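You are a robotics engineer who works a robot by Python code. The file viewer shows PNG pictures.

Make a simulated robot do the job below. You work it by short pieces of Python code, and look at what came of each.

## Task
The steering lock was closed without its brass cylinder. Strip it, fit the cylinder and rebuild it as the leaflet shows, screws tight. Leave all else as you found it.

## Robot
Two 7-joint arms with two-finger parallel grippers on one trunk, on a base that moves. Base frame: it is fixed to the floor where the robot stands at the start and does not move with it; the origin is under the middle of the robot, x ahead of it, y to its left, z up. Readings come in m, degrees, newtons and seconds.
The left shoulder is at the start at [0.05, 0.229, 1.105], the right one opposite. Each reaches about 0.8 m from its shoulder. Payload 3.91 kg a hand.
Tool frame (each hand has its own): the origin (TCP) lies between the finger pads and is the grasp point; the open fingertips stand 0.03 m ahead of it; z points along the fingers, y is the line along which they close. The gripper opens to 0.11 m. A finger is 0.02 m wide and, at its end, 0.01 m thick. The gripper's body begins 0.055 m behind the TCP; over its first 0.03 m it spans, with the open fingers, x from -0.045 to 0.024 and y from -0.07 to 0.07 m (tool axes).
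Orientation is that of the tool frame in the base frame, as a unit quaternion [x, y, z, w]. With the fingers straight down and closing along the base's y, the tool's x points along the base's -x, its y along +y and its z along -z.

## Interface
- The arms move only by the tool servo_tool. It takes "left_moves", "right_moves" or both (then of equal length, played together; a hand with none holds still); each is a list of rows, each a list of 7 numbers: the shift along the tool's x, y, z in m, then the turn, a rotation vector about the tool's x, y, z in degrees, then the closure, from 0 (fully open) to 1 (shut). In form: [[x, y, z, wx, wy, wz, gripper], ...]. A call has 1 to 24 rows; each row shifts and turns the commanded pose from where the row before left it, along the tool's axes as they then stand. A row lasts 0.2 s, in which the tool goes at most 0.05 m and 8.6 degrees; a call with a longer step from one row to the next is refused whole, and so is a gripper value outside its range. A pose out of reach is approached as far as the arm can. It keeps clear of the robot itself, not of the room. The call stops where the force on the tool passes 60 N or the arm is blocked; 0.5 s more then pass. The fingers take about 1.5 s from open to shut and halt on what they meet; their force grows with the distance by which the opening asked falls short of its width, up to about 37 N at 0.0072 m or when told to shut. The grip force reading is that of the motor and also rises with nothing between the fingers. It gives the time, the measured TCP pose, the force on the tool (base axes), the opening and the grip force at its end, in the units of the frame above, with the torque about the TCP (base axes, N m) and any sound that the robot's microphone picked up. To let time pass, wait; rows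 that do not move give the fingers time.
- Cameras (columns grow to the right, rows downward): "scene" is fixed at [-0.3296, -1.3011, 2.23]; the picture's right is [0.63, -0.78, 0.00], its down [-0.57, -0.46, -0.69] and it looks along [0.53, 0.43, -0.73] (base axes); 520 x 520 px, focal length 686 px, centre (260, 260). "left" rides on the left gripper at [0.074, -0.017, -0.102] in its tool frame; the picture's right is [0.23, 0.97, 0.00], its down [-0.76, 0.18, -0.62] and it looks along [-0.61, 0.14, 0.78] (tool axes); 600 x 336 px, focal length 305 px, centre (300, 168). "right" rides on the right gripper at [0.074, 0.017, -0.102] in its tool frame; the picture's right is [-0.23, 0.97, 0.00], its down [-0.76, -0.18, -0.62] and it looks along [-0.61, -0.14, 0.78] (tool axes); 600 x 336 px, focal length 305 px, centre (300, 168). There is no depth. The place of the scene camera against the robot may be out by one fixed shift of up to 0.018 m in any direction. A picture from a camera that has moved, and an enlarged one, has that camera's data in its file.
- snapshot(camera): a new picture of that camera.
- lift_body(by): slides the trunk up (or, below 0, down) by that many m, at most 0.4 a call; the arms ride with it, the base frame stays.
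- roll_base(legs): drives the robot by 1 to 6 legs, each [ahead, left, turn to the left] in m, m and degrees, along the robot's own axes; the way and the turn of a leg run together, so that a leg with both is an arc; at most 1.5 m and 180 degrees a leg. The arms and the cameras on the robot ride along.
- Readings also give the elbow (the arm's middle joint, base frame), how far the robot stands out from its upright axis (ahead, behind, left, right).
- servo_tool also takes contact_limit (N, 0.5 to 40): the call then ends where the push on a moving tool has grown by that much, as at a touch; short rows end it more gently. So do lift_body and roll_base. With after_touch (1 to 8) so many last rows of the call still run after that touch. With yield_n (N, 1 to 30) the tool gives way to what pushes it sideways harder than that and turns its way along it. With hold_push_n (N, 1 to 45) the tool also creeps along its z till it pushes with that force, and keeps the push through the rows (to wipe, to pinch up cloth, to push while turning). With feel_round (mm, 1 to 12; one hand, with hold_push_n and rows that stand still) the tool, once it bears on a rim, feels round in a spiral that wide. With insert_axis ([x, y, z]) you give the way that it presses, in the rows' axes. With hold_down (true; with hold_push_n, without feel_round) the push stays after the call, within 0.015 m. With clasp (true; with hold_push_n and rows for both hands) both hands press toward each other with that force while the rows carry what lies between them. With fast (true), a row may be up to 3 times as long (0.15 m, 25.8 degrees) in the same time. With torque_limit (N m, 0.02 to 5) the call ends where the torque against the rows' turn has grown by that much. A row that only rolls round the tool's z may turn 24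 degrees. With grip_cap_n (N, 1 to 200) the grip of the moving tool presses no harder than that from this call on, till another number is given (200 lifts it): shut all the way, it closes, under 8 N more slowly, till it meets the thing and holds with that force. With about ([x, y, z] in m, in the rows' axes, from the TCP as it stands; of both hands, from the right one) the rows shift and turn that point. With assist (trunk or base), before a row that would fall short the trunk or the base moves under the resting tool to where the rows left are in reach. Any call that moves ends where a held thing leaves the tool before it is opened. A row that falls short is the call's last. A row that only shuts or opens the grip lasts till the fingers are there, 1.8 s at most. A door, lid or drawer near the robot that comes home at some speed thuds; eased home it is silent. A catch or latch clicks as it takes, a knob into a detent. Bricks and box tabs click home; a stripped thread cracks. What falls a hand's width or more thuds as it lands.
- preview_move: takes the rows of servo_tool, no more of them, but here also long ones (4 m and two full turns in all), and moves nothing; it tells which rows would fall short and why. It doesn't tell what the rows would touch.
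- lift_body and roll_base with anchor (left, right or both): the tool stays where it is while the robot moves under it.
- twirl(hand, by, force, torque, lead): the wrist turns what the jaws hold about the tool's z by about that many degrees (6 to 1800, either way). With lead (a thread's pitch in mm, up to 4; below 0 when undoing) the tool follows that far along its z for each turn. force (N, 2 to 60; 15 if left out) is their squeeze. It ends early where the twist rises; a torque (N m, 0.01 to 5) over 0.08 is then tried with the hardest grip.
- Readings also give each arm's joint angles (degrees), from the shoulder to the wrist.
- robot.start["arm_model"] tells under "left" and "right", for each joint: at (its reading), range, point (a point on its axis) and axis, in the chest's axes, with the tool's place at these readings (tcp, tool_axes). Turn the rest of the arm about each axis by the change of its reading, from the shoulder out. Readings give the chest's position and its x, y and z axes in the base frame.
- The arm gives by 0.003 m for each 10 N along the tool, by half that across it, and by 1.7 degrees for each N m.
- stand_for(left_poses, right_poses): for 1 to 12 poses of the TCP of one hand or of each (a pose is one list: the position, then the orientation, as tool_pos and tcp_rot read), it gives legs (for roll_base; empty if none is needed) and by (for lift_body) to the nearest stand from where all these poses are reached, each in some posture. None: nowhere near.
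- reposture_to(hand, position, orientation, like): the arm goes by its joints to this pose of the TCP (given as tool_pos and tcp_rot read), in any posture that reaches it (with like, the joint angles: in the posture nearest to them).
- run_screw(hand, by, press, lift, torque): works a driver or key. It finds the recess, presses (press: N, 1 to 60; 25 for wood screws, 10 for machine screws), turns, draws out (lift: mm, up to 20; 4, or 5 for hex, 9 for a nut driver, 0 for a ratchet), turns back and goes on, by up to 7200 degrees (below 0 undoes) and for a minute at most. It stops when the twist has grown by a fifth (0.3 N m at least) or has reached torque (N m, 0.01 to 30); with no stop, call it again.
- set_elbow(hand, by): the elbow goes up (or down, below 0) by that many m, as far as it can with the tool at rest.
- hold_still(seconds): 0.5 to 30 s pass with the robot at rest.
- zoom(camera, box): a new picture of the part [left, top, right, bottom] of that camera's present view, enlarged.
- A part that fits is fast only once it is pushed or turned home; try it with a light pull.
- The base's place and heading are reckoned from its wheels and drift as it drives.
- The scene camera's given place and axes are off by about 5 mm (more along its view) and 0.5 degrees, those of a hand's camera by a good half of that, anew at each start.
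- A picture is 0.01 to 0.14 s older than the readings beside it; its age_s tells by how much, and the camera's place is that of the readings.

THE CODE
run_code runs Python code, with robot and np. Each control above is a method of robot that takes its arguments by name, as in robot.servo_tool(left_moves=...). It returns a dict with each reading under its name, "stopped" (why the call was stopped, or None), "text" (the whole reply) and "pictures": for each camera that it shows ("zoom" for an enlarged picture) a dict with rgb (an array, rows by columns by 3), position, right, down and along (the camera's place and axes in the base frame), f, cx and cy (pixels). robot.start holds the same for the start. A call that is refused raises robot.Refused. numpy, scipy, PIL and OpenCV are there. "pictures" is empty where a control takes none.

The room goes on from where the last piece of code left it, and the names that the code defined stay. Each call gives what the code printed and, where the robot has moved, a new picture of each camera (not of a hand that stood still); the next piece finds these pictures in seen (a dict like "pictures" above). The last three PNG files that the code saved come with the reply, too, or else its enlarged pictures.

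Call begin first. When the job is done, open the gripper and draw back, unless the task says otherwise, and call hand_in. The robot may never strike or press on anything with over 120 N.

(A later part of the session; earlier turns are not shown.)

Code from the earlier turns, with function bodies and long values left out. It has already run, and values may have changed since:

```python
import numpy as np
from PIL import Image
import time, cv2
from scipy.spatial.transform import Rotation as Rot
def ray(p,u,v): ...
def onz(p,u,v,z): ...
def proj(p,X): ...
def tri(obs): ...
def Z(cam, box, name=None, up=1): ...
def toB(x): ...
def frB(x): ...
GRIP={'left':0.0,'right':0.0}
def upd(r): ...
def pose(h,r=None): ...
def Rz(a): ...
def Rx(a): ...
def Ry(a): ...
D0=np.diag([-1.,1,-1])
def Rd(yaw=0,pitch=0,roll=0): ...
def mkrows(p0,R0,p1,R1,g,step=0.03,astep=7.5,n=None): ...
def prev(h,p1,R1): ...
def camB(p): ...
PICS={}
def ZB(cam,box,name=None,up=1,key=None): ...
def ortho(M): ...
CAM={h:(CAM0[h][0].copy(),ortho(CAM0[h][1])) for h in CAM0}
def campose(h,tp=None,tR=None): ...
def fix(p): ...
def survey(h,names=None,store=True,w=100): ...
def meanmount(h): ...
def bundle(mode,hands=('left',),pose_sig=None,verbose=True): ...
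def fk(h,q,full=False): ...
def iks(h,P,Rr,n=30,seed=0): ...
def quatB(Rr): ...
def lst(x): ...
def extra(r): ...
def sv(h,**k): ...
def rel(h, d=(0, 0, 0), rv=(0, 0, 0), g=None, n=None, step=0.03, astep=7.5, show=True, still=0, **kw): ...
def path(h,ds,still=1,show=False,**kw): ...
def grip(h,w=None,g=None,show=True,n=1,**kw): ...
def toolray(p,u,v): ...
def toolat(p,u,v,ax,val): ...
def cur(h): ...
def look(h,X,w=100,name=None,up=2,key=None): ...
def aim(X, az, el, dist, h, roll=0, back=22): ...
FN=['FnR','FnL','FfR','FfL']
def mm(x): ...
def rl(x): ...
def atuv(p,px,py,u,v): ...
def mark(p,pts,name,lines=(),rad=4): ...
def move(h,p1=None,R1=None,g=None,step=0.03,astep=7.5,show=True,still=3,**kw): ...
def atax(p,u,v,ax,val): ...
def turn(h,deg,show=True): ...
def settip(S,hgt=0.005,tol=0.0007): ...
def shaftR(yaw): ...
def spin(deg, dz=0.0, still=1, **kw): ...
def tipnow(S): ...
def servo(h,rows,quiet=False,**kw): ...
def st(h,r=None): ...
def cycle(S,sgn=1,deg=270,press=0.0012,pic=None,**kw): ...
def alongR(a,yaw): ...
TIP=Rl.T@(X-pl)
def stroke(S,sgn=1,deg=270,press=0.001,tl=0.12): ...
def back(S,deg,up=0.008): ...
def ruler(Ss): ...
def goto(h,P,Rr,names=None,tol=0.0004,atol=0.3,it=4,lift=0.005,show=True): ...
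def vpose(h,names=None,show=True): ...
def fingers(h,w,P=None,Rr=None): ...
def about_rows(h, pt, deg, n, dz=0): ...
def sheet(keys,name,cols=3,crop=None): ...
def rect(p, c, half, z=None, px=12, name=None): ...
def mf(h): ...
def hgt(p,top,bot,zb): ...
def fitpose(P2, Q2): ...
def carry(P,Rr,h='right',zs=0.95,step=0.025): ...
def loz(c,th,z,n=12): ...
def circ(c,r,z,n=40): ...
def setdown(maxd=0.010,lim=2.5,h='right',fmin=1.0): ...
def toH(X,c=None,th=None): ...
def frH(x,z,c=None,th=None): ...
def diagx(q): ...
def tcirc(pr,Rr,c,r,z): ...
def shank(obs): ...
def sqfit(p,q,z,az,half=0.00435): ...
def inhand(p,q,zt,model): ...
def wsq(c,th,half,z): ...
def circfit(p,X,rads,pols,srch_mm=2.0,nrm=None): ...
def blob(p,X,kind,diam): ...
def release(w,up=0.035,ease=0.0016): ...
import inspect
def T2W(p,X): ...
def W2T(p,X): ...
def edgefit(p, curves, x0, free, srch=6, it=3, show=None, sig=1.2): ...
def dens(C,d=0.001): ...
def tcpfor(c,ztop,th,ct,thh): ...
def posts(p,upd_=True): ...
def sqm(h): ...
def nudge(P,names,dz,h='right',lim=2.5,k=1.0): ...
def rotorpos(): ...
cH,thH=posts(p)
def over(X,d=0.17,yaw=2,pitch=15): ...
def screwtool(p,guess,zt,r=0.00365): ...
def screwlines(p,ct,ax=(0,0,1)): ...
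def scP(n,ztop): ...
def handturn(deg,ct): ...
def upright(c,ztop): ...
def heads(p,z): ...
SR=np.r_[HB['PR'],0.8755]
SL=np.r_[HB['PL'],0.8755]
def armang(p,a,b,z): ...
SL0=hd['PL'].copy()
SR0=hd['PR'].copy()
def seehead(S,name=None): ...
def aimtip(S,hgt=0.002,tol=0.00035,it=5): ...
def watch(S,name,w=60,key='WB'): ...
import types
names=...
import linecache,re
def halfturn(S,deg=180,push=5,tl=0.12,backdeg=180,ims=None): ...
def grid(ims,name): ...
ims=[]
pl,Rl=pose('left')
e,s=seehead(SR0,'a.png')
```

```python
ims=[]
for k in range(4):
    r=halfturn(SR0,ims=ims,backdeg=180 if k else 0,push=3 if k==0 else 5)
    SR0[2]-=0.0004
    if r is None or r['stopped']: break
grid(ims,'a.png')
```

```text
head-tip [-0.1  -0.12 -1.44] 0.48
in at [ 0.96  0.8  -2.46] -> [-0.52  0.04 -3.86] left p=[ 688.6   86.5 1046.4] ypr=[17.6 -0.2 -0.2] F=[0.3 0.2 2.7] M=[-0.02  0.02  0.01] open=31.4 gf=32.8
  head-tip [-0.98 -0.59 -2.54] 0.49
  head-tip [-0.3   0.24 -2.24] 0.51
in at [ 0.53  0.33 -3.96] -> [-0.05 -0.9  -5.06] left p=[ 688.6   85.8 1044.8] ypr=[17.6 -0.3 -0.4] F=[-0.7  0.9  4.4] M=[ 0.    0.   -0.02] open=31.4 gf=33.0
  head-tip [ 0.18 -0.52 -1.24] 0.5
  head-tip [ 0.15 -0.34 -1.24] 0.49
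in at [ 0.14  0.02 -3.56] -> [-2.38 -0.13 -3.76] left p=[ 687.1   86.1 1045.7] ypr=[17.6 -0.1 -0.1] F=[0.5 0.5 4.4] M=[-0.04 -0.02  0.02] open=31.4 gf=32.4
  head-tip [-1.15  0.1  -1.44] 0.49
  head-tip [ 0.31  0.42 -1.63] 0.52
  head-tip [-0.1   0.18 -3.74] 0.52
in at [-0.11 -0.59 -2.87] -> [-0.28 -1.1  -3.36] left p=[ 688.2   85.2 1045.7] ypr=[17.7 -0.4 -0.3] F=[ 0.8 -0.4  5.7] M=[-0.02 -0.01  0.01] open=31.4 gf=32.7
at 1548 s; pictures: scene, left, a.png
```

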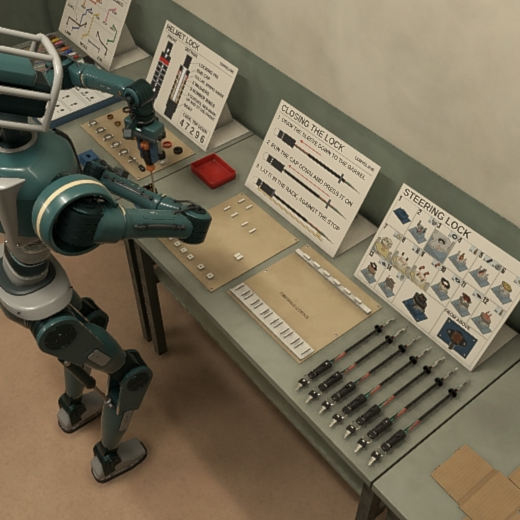

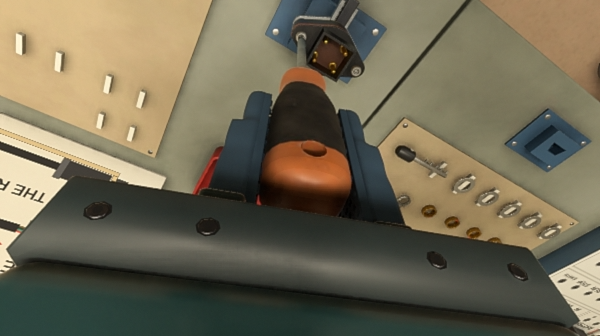

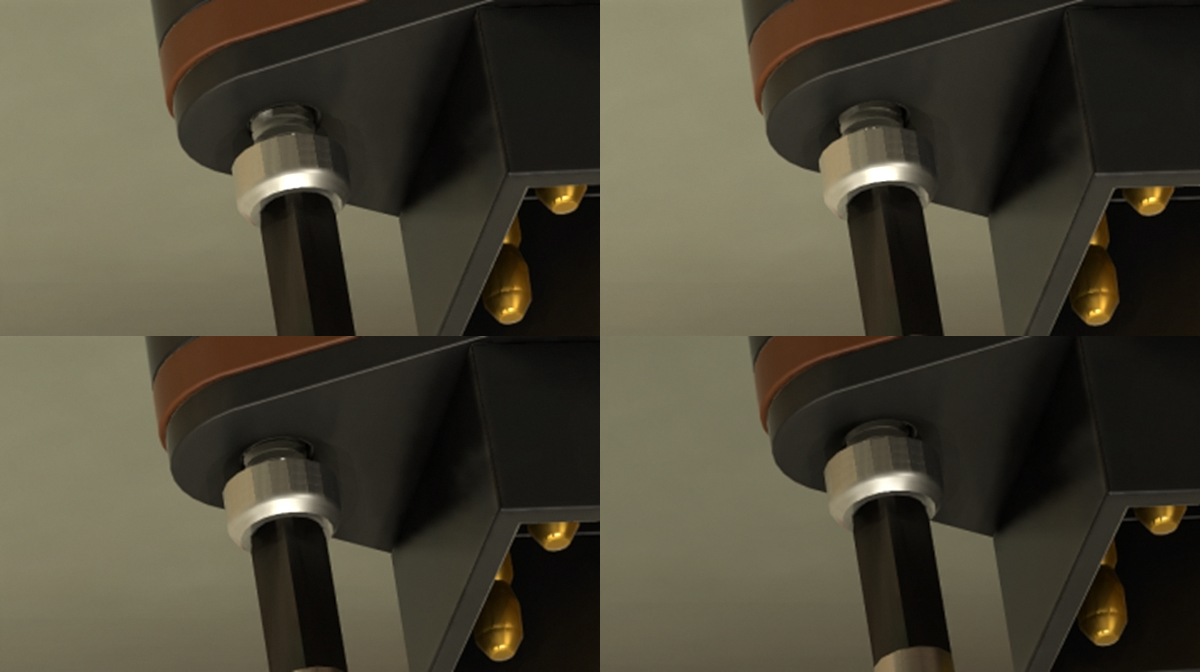

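```python
ims=[]
for k in range(7):
    r=halfturn(SR0,ims=ims,push=6,tl=0.15)
    SR0[2]=max(0.8755,SR0[2]-0.0004)
    if r is None or r['stopped']: break
grid(ims[-4:],'a.png')
```

```text
head-tip [-1.14 -0.22 -1.84] 0.48
  head-tip [ 0.01 -0.21 -3.84] 0.52
in at [-0.32 -0.25 -4.06] -> [-0.92 -1.67 -4.66] left p=[ 687.9   84.7 1044. ] ypr=[17.6 -0.3 -0.2] F=[ 0.8 -0.   3. ] M=[ 0.02 -0.02  0.02] open=31.4 gf=33.3
  head-tip [ 0.64  0.49 -0.14] 0.52
  head-tip [ 0.45  0.63 -1.54] 0.53
  head-tip [-0.33 -0.25 -2.84] 0.49
in at [-0.67  0.18 -3.56] -> [-0.56 -1.61 -3.66] left p=[ 688.5   84.8 1044.6] ypr=[17.7 -0.2 -0.2] F=[-1.   0.7  6.9] M=[0.03 0.03 0.02] open=31.4 gf=32.8
  head-tip [-0.88 -0.27 -0.24] 0.47
  head-tip [-1.11 -0.25 -0.64] 0.47
  head-tip [ 2.5   0.53 -2.64] 0.45
  head-tip [-1.06  0.01 -1.54] 0.5
in at [-1.61 -0.08 -1.76] -> [-0.91 -0.61 -3.56] left p=[ 688.4   86.2 1044.3] ypr=[17.6 -0.1 -0.3] F=[-0.3  1.1  3.6] M=[-0.01  0.08 -0.03] open=31.4 gf=32.9
  head-tip [0.26 0.81 0.66] 0.5
  head-tip [-0.72 -0.28 -1.04] 0.49
  head-tip [ 0.61 -0.15 -2.44] 0.54
  head-tip [-0.06  0.58 -1.54] 0.51
in at [ 0.21  0.01 -3.76] -> [-0.54  0.08 -4.26] left p=[ 688.6   86.2 1043.2] ypr=[17.7 -0.2 -0.1] F=[-0.8 -0.5  3.7] M=[-0.07  0.02  0.01] open=31.4 gf=32.6
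  head-tip [-0.71 -0.14 -1.64] 0.51
  head-tip [ 0.58 -0.01 -2.64] 0.55
  head-tip [ 0.55 -0.06 -2.54] 0.54
  head-tip [ 0.25  0.93 -0.14] 0.53
in at [-1.07 -0.27 -3.76] -> [-1.38 -0.31 -4.16] left p=[ 688.    86.5 1042.9] ypr=[17.8 -0.1 -0.3] F=[-1.4 -1.3  4. ] M=[-0.16  0.17  0.01] open=31.4 gf=32.9
  head-tip [-0.16 -0.98  1.16] 0.46
  head-tip [-0.18 -0.61 -1.44] 0.5
  head-tip [-0.82  0.24 -1.74] 0.51
  head-tip [-0.1  -0.44 -2.64] 0.51
in at [ 0.24  0.54 -2.96] -> [-0.22 -1.05 -4.06] left p=[ 688.5   85.6 1042.6] ypr=[17.7 -0.3 -0.4] F=[-0.9 -0.3  5.6] M=[-0.03  0.03  0.01] open=31.4 gf=32.9
  head-tip [-0.48  0.03  0.86] 0.49
  > stopped in row 16 (left hand): the torque grew by the amount asked; the commanded pose is now the measured one
in at [-0.73  0.4  -3.97] -> [-1.36  0.27 -4.07] left p=[ 687.7   86.2 1042.5] ypr=[76.5 -0.3 -0. ] F=[ 1.3 -0.2  0.7] M=[-0.   -0.03  0.02] open=31.4 gf=32.5 STOP
at 1663 s; pictures: scene, left, a.png
```

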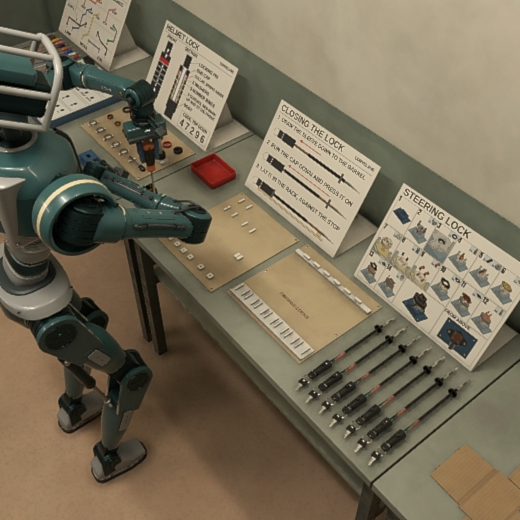

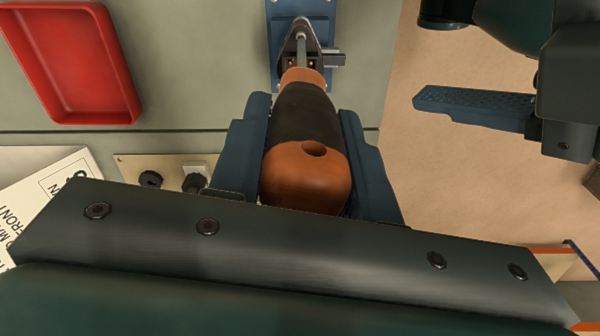

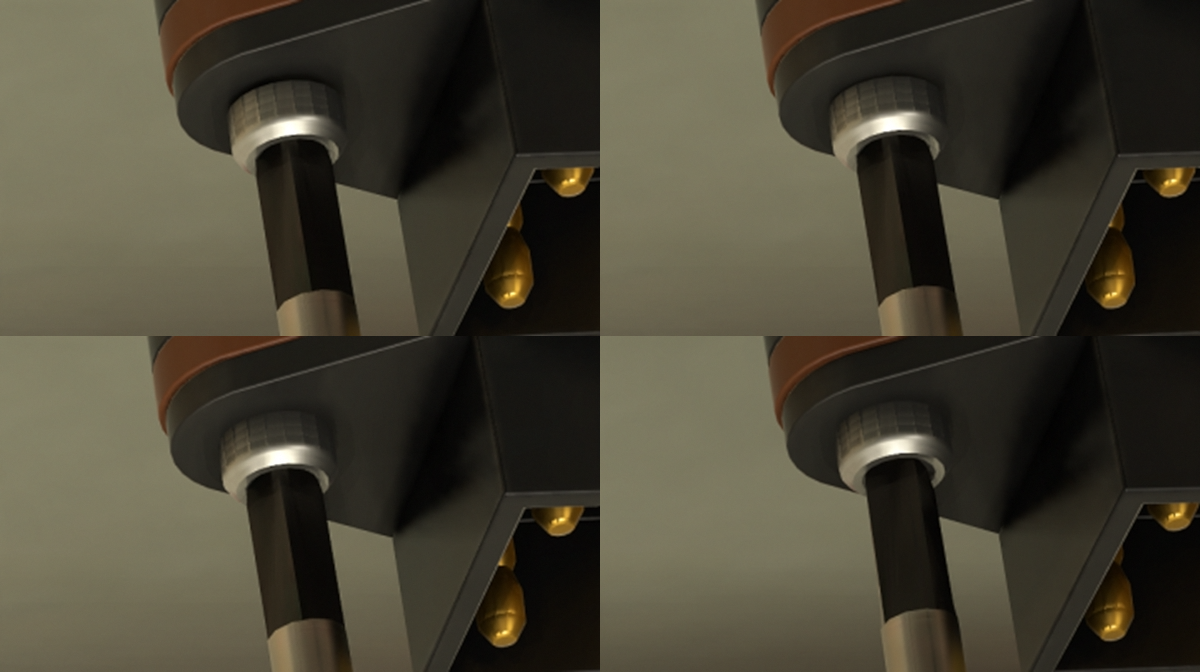

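```python
yawR=76.5
def halfturn(S,deg=180,push=5,tl=0.12,backdeg=180,ims=None):
    if backdeg:
        rel('left',(0,0,0.008),step=0.0025,show=False)
        spin(backdeg,still=2)
    e=aimtip(S,0.003,tol=0.0007,it=3)
    r=rel('left',(0,0,-0.010),step=0.001,contact_limit=3,still=0,show=False,quiet=True);t=tipnow(S)
    if not r['stopped']: print('no touch',t);return None
    r=spin(-deg,still=2,torque_limit=tl,hold_push_n=push)
    print('in at',t,'->',tipnow(S),st('left'))
    if ims is not None: ims.append(watch(np.r_[S[:2],0.8755],None))
    return r
rel('left',(0,0,0.028),step=0.004,show=False)
Rl=shaftR(80.6);move('left',SL0+[0,0,0.020]-Rl@TIP,Rl,step=0.015,show=False)
spin(90,still=2);print(st('left'))
pl,Rl=pose('left');e=SL0+[0,0,0.007]-(pl+Rl@TIP);rel('left',e,step=0.004,still=3,show=False)
print(SL0);SL0[2]=0.8783
ims=[]
for k in range(9):
    r=halfturn(SL0,ims=ims,push=6,tl=0.15,backdeg=180 if k else 0)
    SL0[2]=max(0.8755,SL0[2]-0.0004)
    if r is None or r['stopped']: break
grid(ims[-4:],'a.png')
```

```text
left p=[ 687.1  143.6 1070.3] ypr=[170.7  -0.3   0.1] F=[-0.8 -0.4 -0.7] M=[0.   0.03 0.02] open=31.4 gf=33.0
[0.6868 0.1438 0.8784]
  head-tip [ 2.04  0.93 -6.63] 0.61
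  head-tip [ 0.38  0.65 -2.83] 0.5
  head-tip [-0.42 -0.33 -2.93] 0.46
in at [ 0.74  0.64 -3.77] -> [ 0.51  1.19 -4.16] left p=[ 687.5  144.4 1045.2] ypr=[-9.1 -0.2  0.2] F=[-0.2  0.1  3.9] M=[ 0.02  0.09 -0.02] open=31.4 gf=32.7
  head-tip [ 0.58 -0.3  -1.43] 0.49
in at [ 1.77  0.19 -3.96] -> [ 1.56  0.98 -4.46] left p=[ 687.9  144.1 1044.5] ypr=[-9.4 -0.4  0.2] F=[0.3 1.1 4.7] M=[ 0.01  0.   -0.04] open=31.4 gf=33.3
  head-tip [-0.87  0.34 -1.54] 0.3
  head-tip [ 0.93 -1.3  -1.54] 0.34
  head-tip [-0.37  0.06 -3.34] 0.3
in at [ 3.15  0.08 -4.17] -> [ 2.93  0.18 -4.56] left p=[ 689.2  144.  1044. ] ypr=[-9.6 -0.5 -0. ] F=[-0.3  0.6  6.8] M=[0.16 0.   0.03] open=31.4 gf=32.3
  head-tip [-0.02  0.15 -0.63] 0.4
in at [ 2.4   2.24 -4.36] -> [ 2.13  2.23 -4.76] left p=[ 688.8  145.1 1043.4] ypr=[-9.4 -0.3  0.3] F=[-0.8  0.8  4.2] M=[-0.01  0.06 -0.01] open=31.4 gf=32.5
  head-tip [ 0.25  0.36 -1.93] 0.5
in at [ 3.41 -0.17 -4.17] -> [ 2.26  0.08 -3.96] left p=[ 688.3  142.9 1043.8] ypr=[-9.5 -0.5  0.3] F=[-0.6 -0.2  5. ] M=[ 0.07  0.06 -0.02] open=31.4 gf=32.9
  head-tip [-1.34 -0.15 -2.03] 0.31
  head-tip [ 1.36  1.27 -3.13] 0.41
  head-tip [ 0.64 -0.16 -1.73] 0.45
in at [ 2.72  0.19 -4.67] -> [ 1.86  1.45 -4.76] left p=[ 688.2  144.6 1042.6] ypr=[-9.5 -0.4  0.2] F=[-1.2 -0.1  6.4] M=[ 0.07 -0.02  0.03] open=31.4 gf=32.4
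  head-tip [-0.05 -1.43 -0.64] 0.34
  head-tip [ 0.85  0.1  -1.94] 0.53
  head-tip [-0.52  1.57 -2.24] 0.33
in at [ 1.99  0.85 -4.17] -> [ 2.15  0.93 -4.56] left p=[ 688.5  144.8 1042.4] ypr=[-9.3 -0.5 -0. ] F=[0.3 0.2 6.2] M=[-0.04 -0.06  0.05] open=31.4 gf=32.7
  head-tip [ 0.09 -1.89 -1.53] 0.33
  head-tip [-0.73 -0.15 -1.43] 0.31
  head-tip [-0.28  1.1  -2.53] 0.3
  > stopped in row 13 (left hand): the torque grew by the amount asked; the commanded pose is now the measured one
in at [ 1.31  0.7  -2.67] -> [ 2.81 -0.37 -3.96] left p=[ 688.2  142.7 1042.6] ypr=[70.6 -0.7 -0.4] F=[ 0.9  0.2 -0.4] M=[-0.    0.02  0.  ] open=31.4 gf=33.1 STOP
at 1787 s; pictures: scene, left, a.png
```

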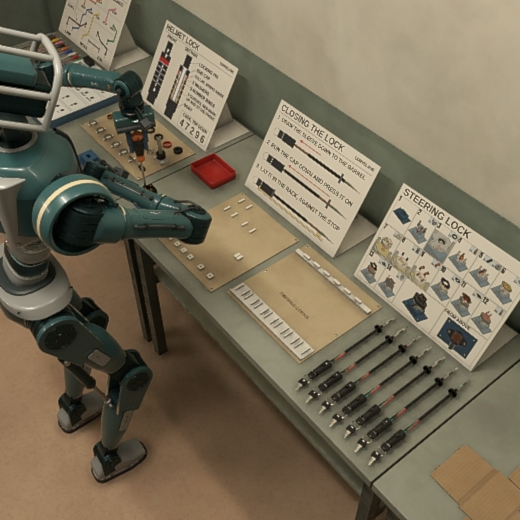

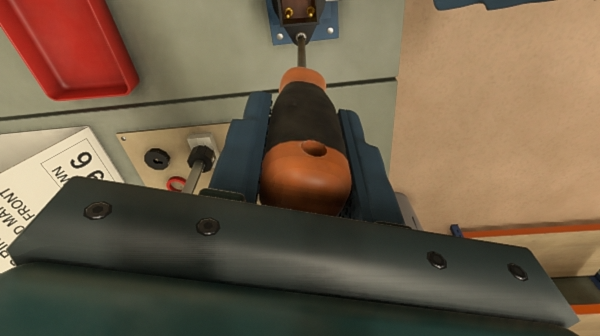

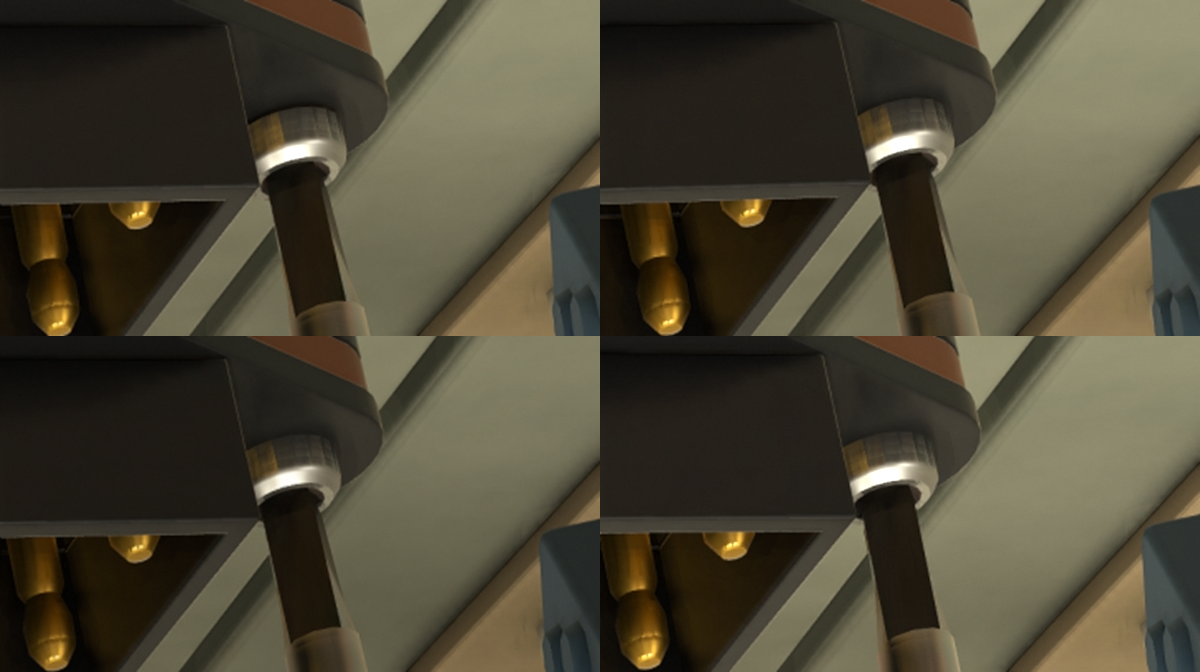

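```python
def mz(r): return float(toB(r['left_moment'])[2])
def yawl(): return Rot.from_matrix(pose('left')[1]@D0).as_euler('ZYX',degrees=True)[0]
r=servo('left',[[0,0,0,0,0,0,GRIP['left']]]*8,hold_push_n=12);print(st('left'))
for k in range(10):
    r=spin(-3,still=2,hold_push_n=12)
    print(round(yawl(),1),'Mz',round(mz(r),2),'F',toB(r['left_force']).round(1),'z',round(pose('left')[0][2]*1000,1),r['left_opening'])
    if r['stopped'] or mz(r)>0.33: break
grid([watch(SL,None)],'a.png')
```

```text
left p=[ 688.4  142.8 1042.4] ypr=[70.7 -0.9 -0.3] F=[-1.1  0.8 11.9] M=[0.14 0.15 0.04] open=31.4 gf=33.3
68.6 Mz 0.22 F [-0.6  0.6 13.3] z 1043.4 0.0314
65.2 Mz 0.26 F [-1.1  0.2 12.1] z 1043.4 0.0314
62.7 Mz 0.29 F [-1.   1.  12.2] z 1043.4 0.0314
59.6 Mz 0.27 F [-1.7  0.1 10.3] z 1041.7 0.0314
56.6 Mz 0.29 F [-0.2  2.  12.7] z 1041.9 0.0314
53.5 Mz 0.27 F [-0.2 -0.5 12.9] z 1041.9 0.0314
50.7 Mz 0.28 F [-0.8  1.6 10.4] z 1043.6 0.0314
47.8 Mz 0.32 F [ 0.1  2.  10.3] z 1043.6 0.0314
44.6 Mz 0.29 F [-0.8 -0.6  9.4] z 1043.6 0.0314
41.5 Mz 0.31 F [-1.3  0.3  9.5] z 1043.6 0.0314
at 1797 s; pictures: scene, left, a.png
```

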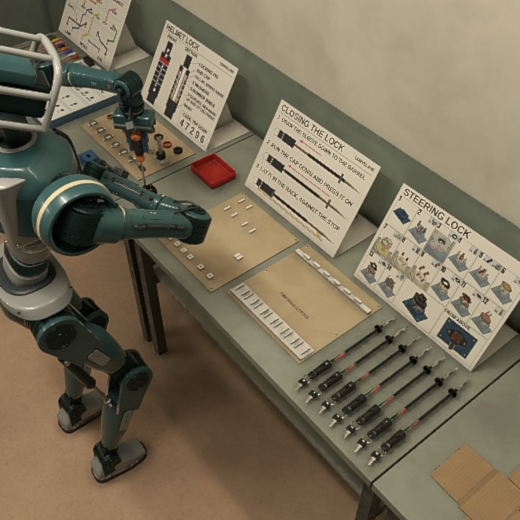

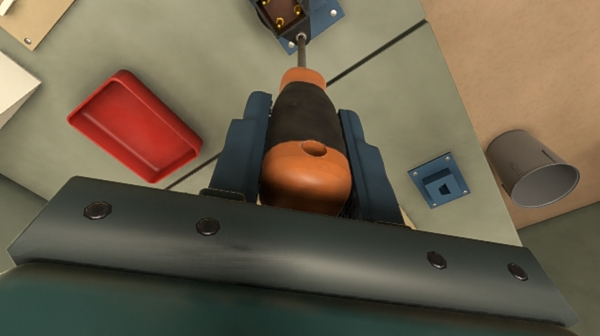

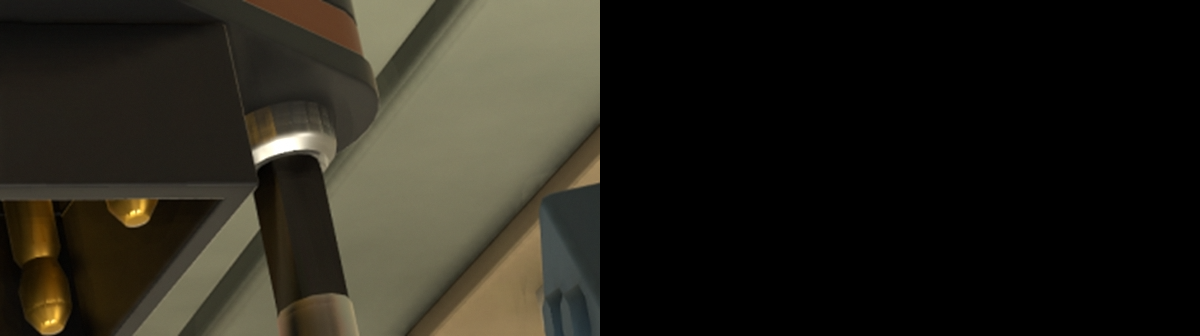

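```python
r=spin(3,still=2);print(st('left'))
rel('left',(0,0,0.016),step=0.002,still=3)
vpose('left',FN)
q=look('left',np.r_[SL0[:2],0.8755],50,None,2,'TL1');Image.fromarray(q['rgb']).save('a.png')
grid([watch(SL,None),watch(SR,None)],'b.png')
```

```text
left p=[ 688.4  143.6 1042.9] ypr=[43.7 -0.9 -0.2] F=[-1.  -0.4  9.8] M=[ 0.04  0.05 -0.03] open=31.4 gf=33.2
left p=[ 688.5  143.4 1052.5] ypr=[44.  -0.7  0. ] F=[ 0.1 -0.7 -0.5] M=[-0.02 -0.    0.  ] open=31.4 gf=33.0
  vis left p=[ 688.59  144.   1052.91] ypr=[43.95 -0.78  0.04] n=['FnL'] res=0.00 corr=[0.1 0.5 0.1]
at 1800 s; pictures: scene, left, a.png, b.png
```

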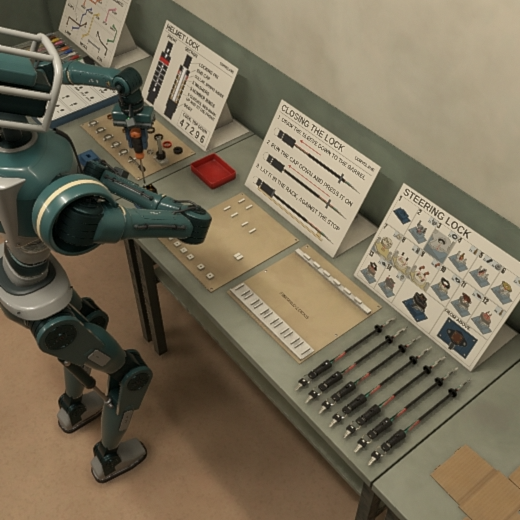

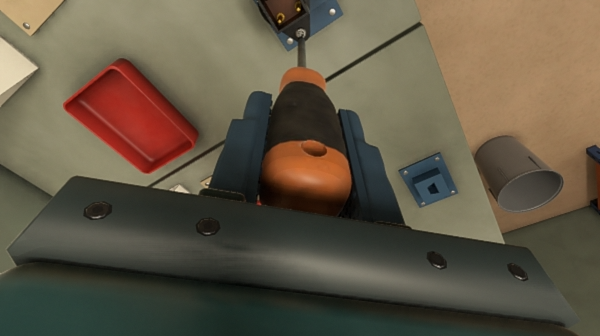

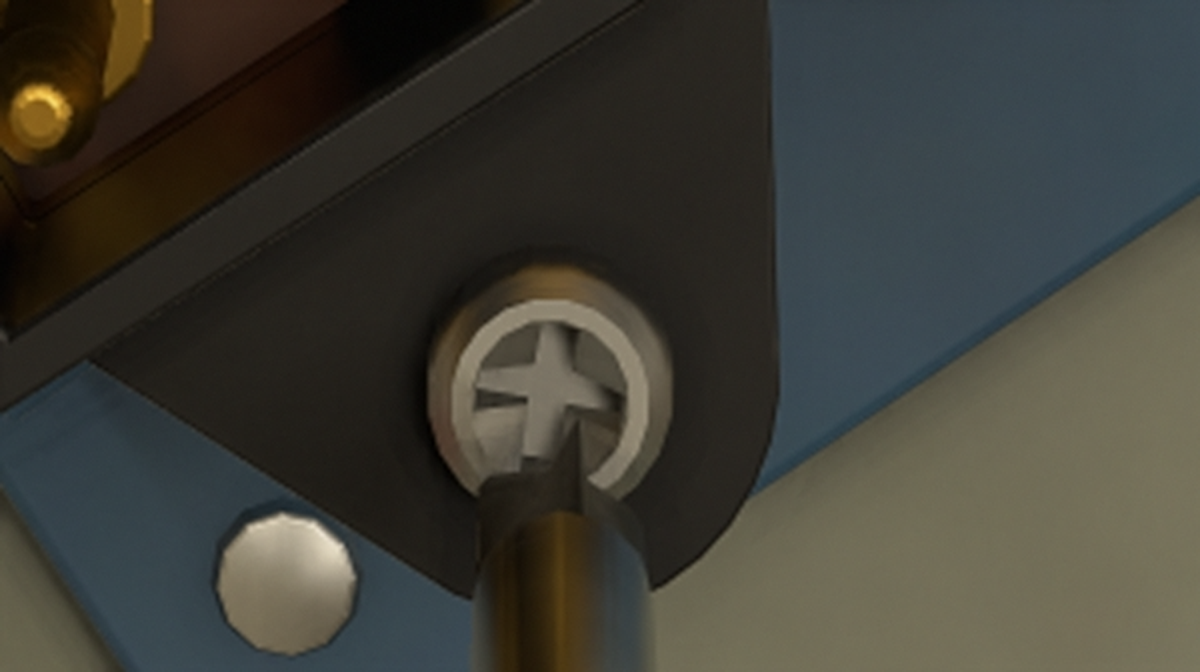

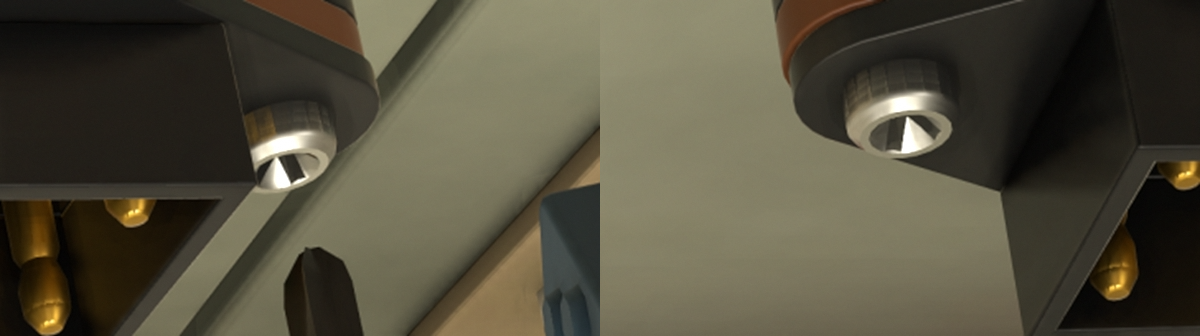

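```python
keys=['T1','T1R','T1L','D1','D2','D3','H1','H2','H3','K1','K2','K3','A1','A2','A2b','E1','E2','E3','E4','HG','B0','B1','B2','C1']
tiles=[]
for k in keys:
    im=Image.fromarray(PICS[k]['rgb']).resize((400,224));a=np.array(im);cv2.putText(a,k,(4,20),0,0.7,(255,0,255),2);tiles.append(a)
Image.fromarray(np.vstack([np.hstack(tiles[i:i+4]) for i in range(0,24,4)])).save('a.png')
```

```text
at 1800 s; pictures: a.png
```

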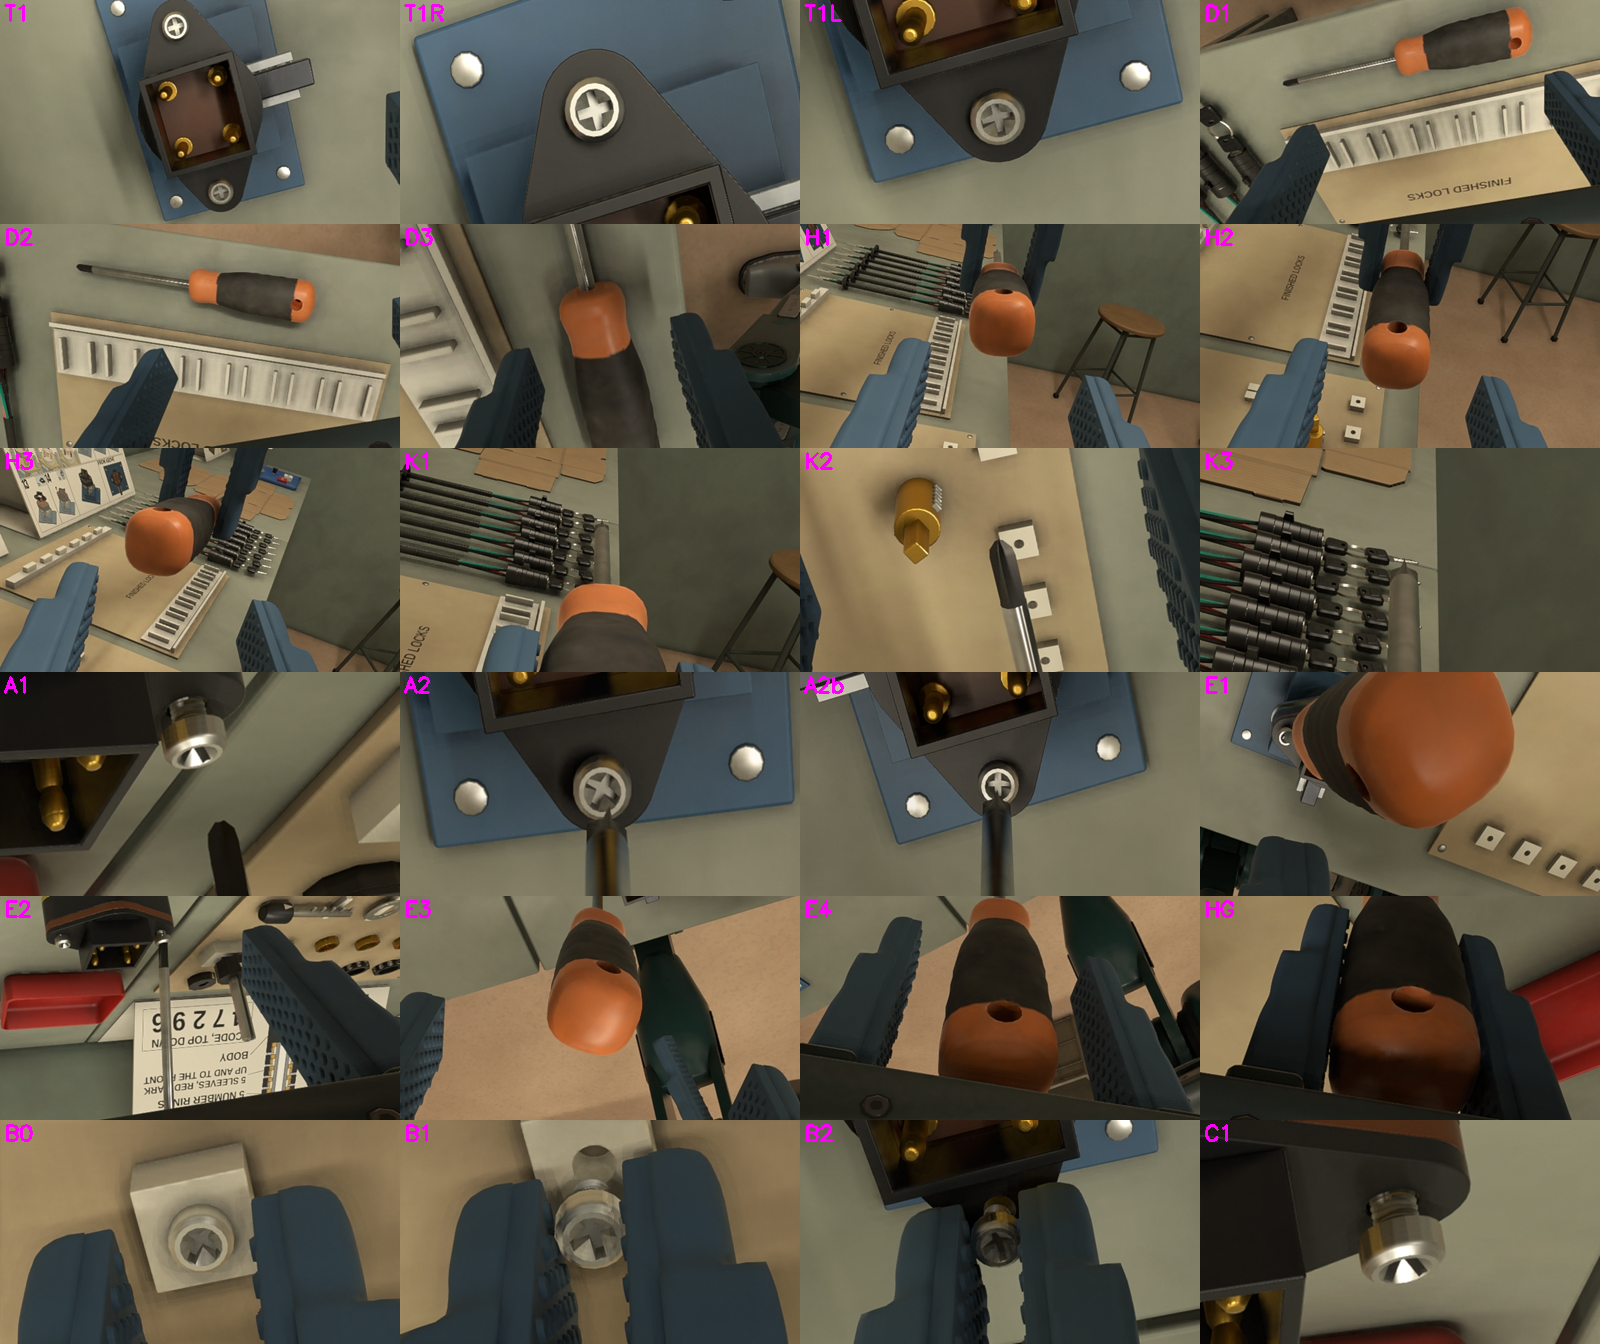

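```python
for k in ['G60','G20','G0','S1','E2','R1']:
    p=PICS[k];d=np.linalg.norm(p['position']-SR);print(k,p['rgb'].shape,round(p['f']),round(d,3),'px/mm',round(p['f']/d/1000,1),mm(p['position']),proj(p,np.array([SR,SL])).round(0).tolist())
for k in ['pa','pb','pc','pg','pt','pr','pcB']:
    v=globals()[k]
    if isinstance(v,dict): print(k,v['rgb'].shape,round(v['f']),mm(v['position']),proj(v,np.array([SR,SL])).round(0).tolist())
def crop(p,X,mmw=26,out=600):
    uv=proj(p,X);s=p['f']/((X-p['position'])@p['along'])*1e-3;k=out/(mmw*s)
    M=np.array([[k,0,out/2-uv[0]*k],[0,k,out*0.4-uv[1]*k]]);return cv2.warpAffine(np.ascontiguousarray(p['rgb']),M,(out,int(out*0.8)),flags=cv2.INTER_CUBIC)
pn=look('right',SR,60,None,2,'NOWR')
g=lambda a:np.clip((a/255.)**0.6*255,0,255).astype(np.uint8)
Image.fromarray(g(np.vstack([np.hstack([crop(PICS['E2'],SR),crop(pn,SR)]),np.hstack([crop(PICS['S1'],SR),crop(PICS['G20'],SR)])]))).save('a.png')
```

```text
G60 (672, 1200, 3) 1831 0.286 px/mm 6.4 [ 701.95 -130.66 1062.6 ] [[998.0, 950.0], [1044.0, 1173.0]]
G20 (672, 1200, 3) 2615 0.286 px/mm 9.1 [ 701.95 -130.66 1062.6 ] [[1082.0, 1273.0], [1148.0, 1592.0]]
G0 (672, 1200, 3) 1526 0.286 px/mm 5.3 [ 701.95 -130.66 1062.6 ] [[831.0, 793.0], [870.0, 979.0]]
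S1 (672, 1200, 3) 1831 0.192 px/mm 9.5 [546.78 -25.41 941.62] [[414.0, 535.0], [820.0, 566.0]]
E2 (672, 1200, 3) 1281 0.245 px/mm 5.2 [478.21  34.57 988.6 ] [[173.0, 147.0], [471.0, 131.0]]
R1 (672, 1200, 3) 915 0.293 px/mm 3.1 [ 643.91 -114.66 1083.9 ] [[1718.0, -8.0], [2093.0, -107.0]]
pa (672, 1200, 3) 1526 [ 756.37  175.16 1166.53] [[547.0, 293.0], [257.0, 190.0]]
pb (672, 1200, 3) 1281 [479.39  29.99 989.14] [[197.0, 143.0], [493.0, 127.0]]
pc (1040, 1040, 3) 5945 [ -329.6 -1301.1  2230. ] [[217.0, 546.0], [101.0, 485.0]]
pcB (1040, 1040, 3) 5945 [  -44.86 -1341.45  2230.  ] [[517.0, 714.0], [421.0, 633.0]]
at 1800 s; pictures: a.png
```

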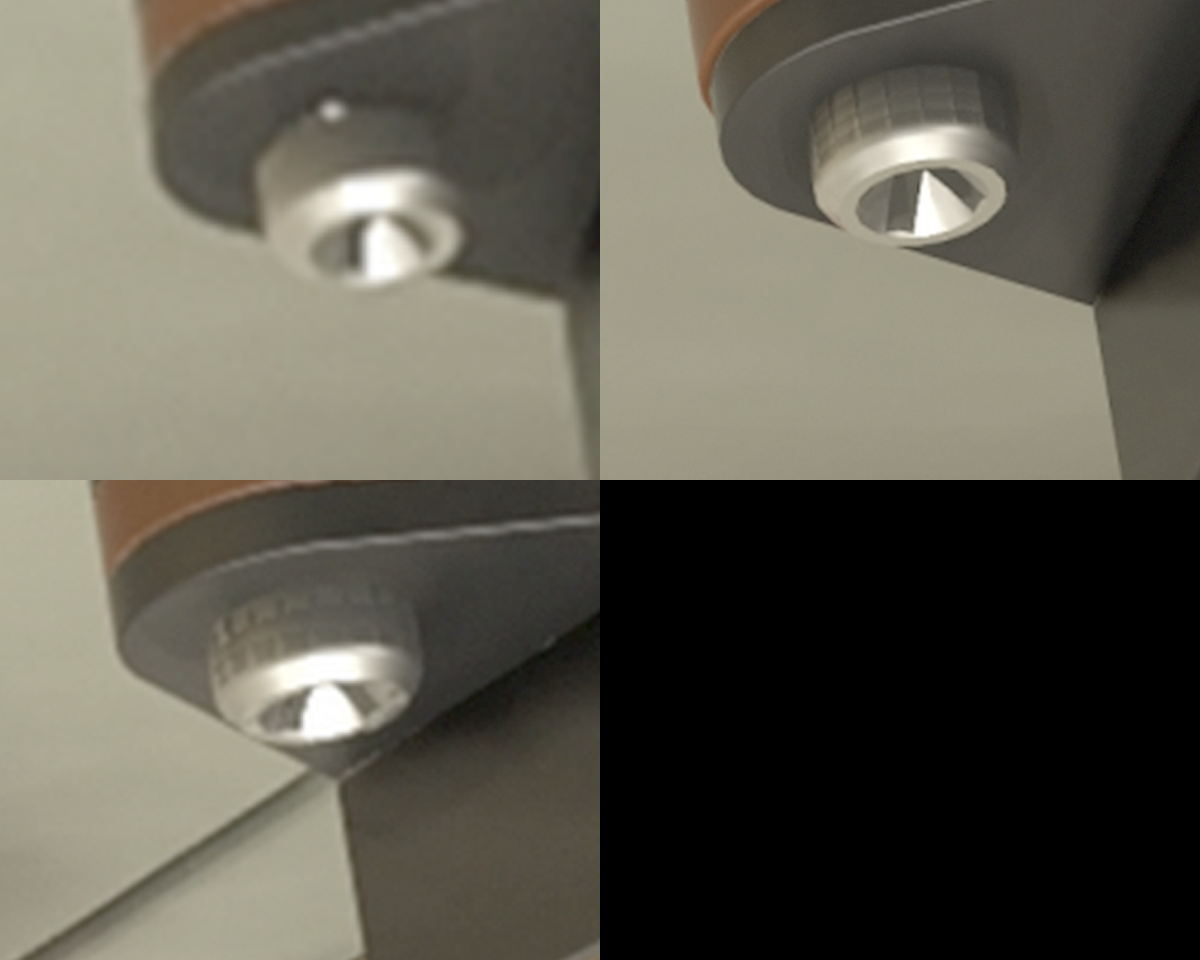

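```python
pS=PICS['S1'];print(pS.keys())
M=np.c_[pS['right'],pS['down'],pS['along']];Rq=ortho(M@CAM['right'][1].T);Pq=np.array(pS['position'])-Rq@CAM['right'][0]
print(mm(Pq),Rot.from_matrix(Rq@D0).as_euler('ZYX',degrees=True).round(1),st('right'))
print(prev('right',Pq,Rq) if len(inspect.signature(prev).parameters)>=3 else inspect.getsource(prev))
Image.fromarray(pS['rgb']).save('a.png')
```

```text
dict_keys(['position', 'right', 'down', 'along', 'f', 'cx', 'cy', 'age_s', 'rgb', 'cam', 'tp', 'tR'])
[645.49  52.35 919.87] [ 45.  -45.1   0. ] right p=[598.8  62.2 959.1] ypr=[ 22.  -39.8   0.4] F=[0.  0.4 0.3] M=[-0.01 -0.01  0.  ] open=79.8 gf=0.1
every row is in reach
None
at 1800 s; pictures: scene, a.png
```

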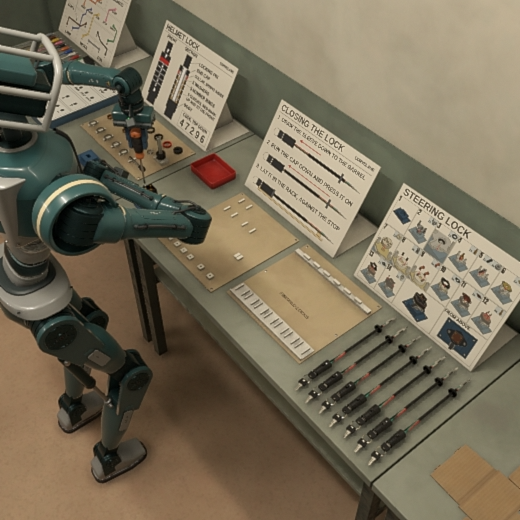

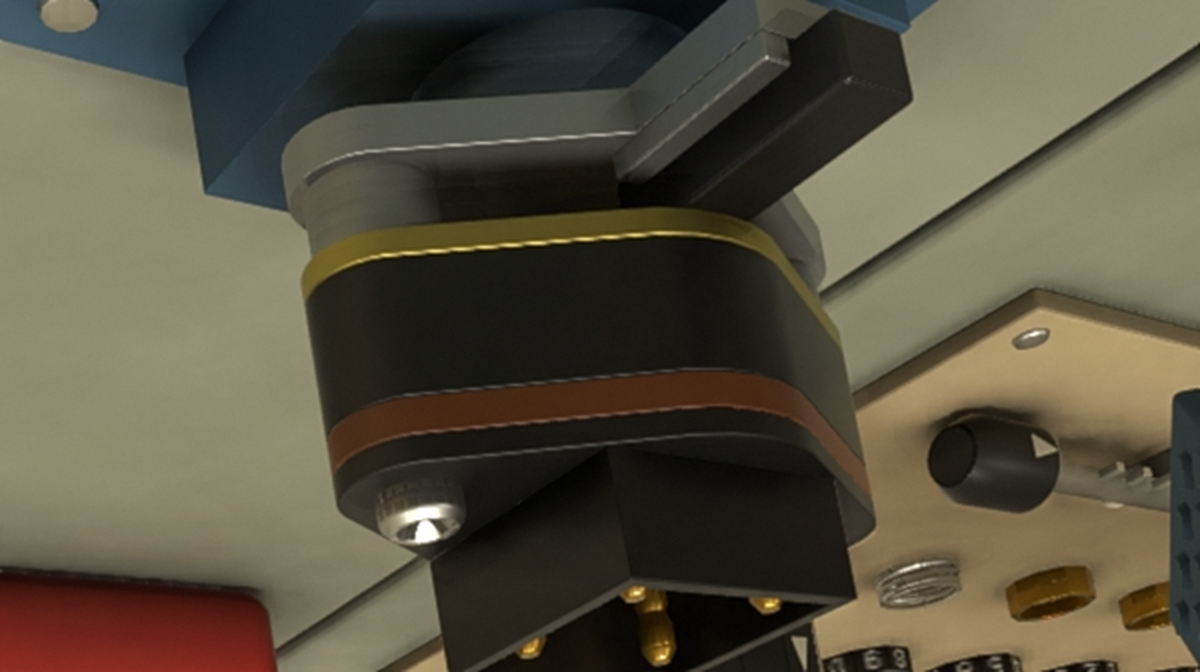

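```python
move('right',Pq,Rq,step=0.012,astep=4)
vpose('right',FN)
pn=look('right',np.r_[cH,0.86],200,None,2,'S1new')
Image.fromarray(np.vstack([pS['rgb'],pn['rgb']])).save('a.png')
def align(p0,p1,X,mmw=40):
    a=crop(p0,X,mmw,900);b=crop(p1,X,mmw,900)
    A=cv2.cvtColor(g(a),cv2.COLOR_RGB2GRAY).astype(np.float32);B_=cv2.cvtColor(g(b),cv2.COLOR_RGB2GRAY).astype(np.float32)
    return a,b
a,b=align(pS,pn,SR,30)
Image.fromarray(g(np.hstack([a,b]))).save('b.png')
```

```text
right p=[644.9  53.  921.3] ypr=[ 44.8 -45.3   0.3] F=[-0.1 -0.1  0.1] M=[ 0.   -0.02 -0.04] open=79.8 gf=0.0
  vis right p=[645.55  53.12 921.04] ypr=[ 44.68 -45.29   0.39] n=['FfR'] res=0.00 corr=[0.2 0.3 0.4]
at 1802 s; pictures: scene, right, a.png, b.png
```

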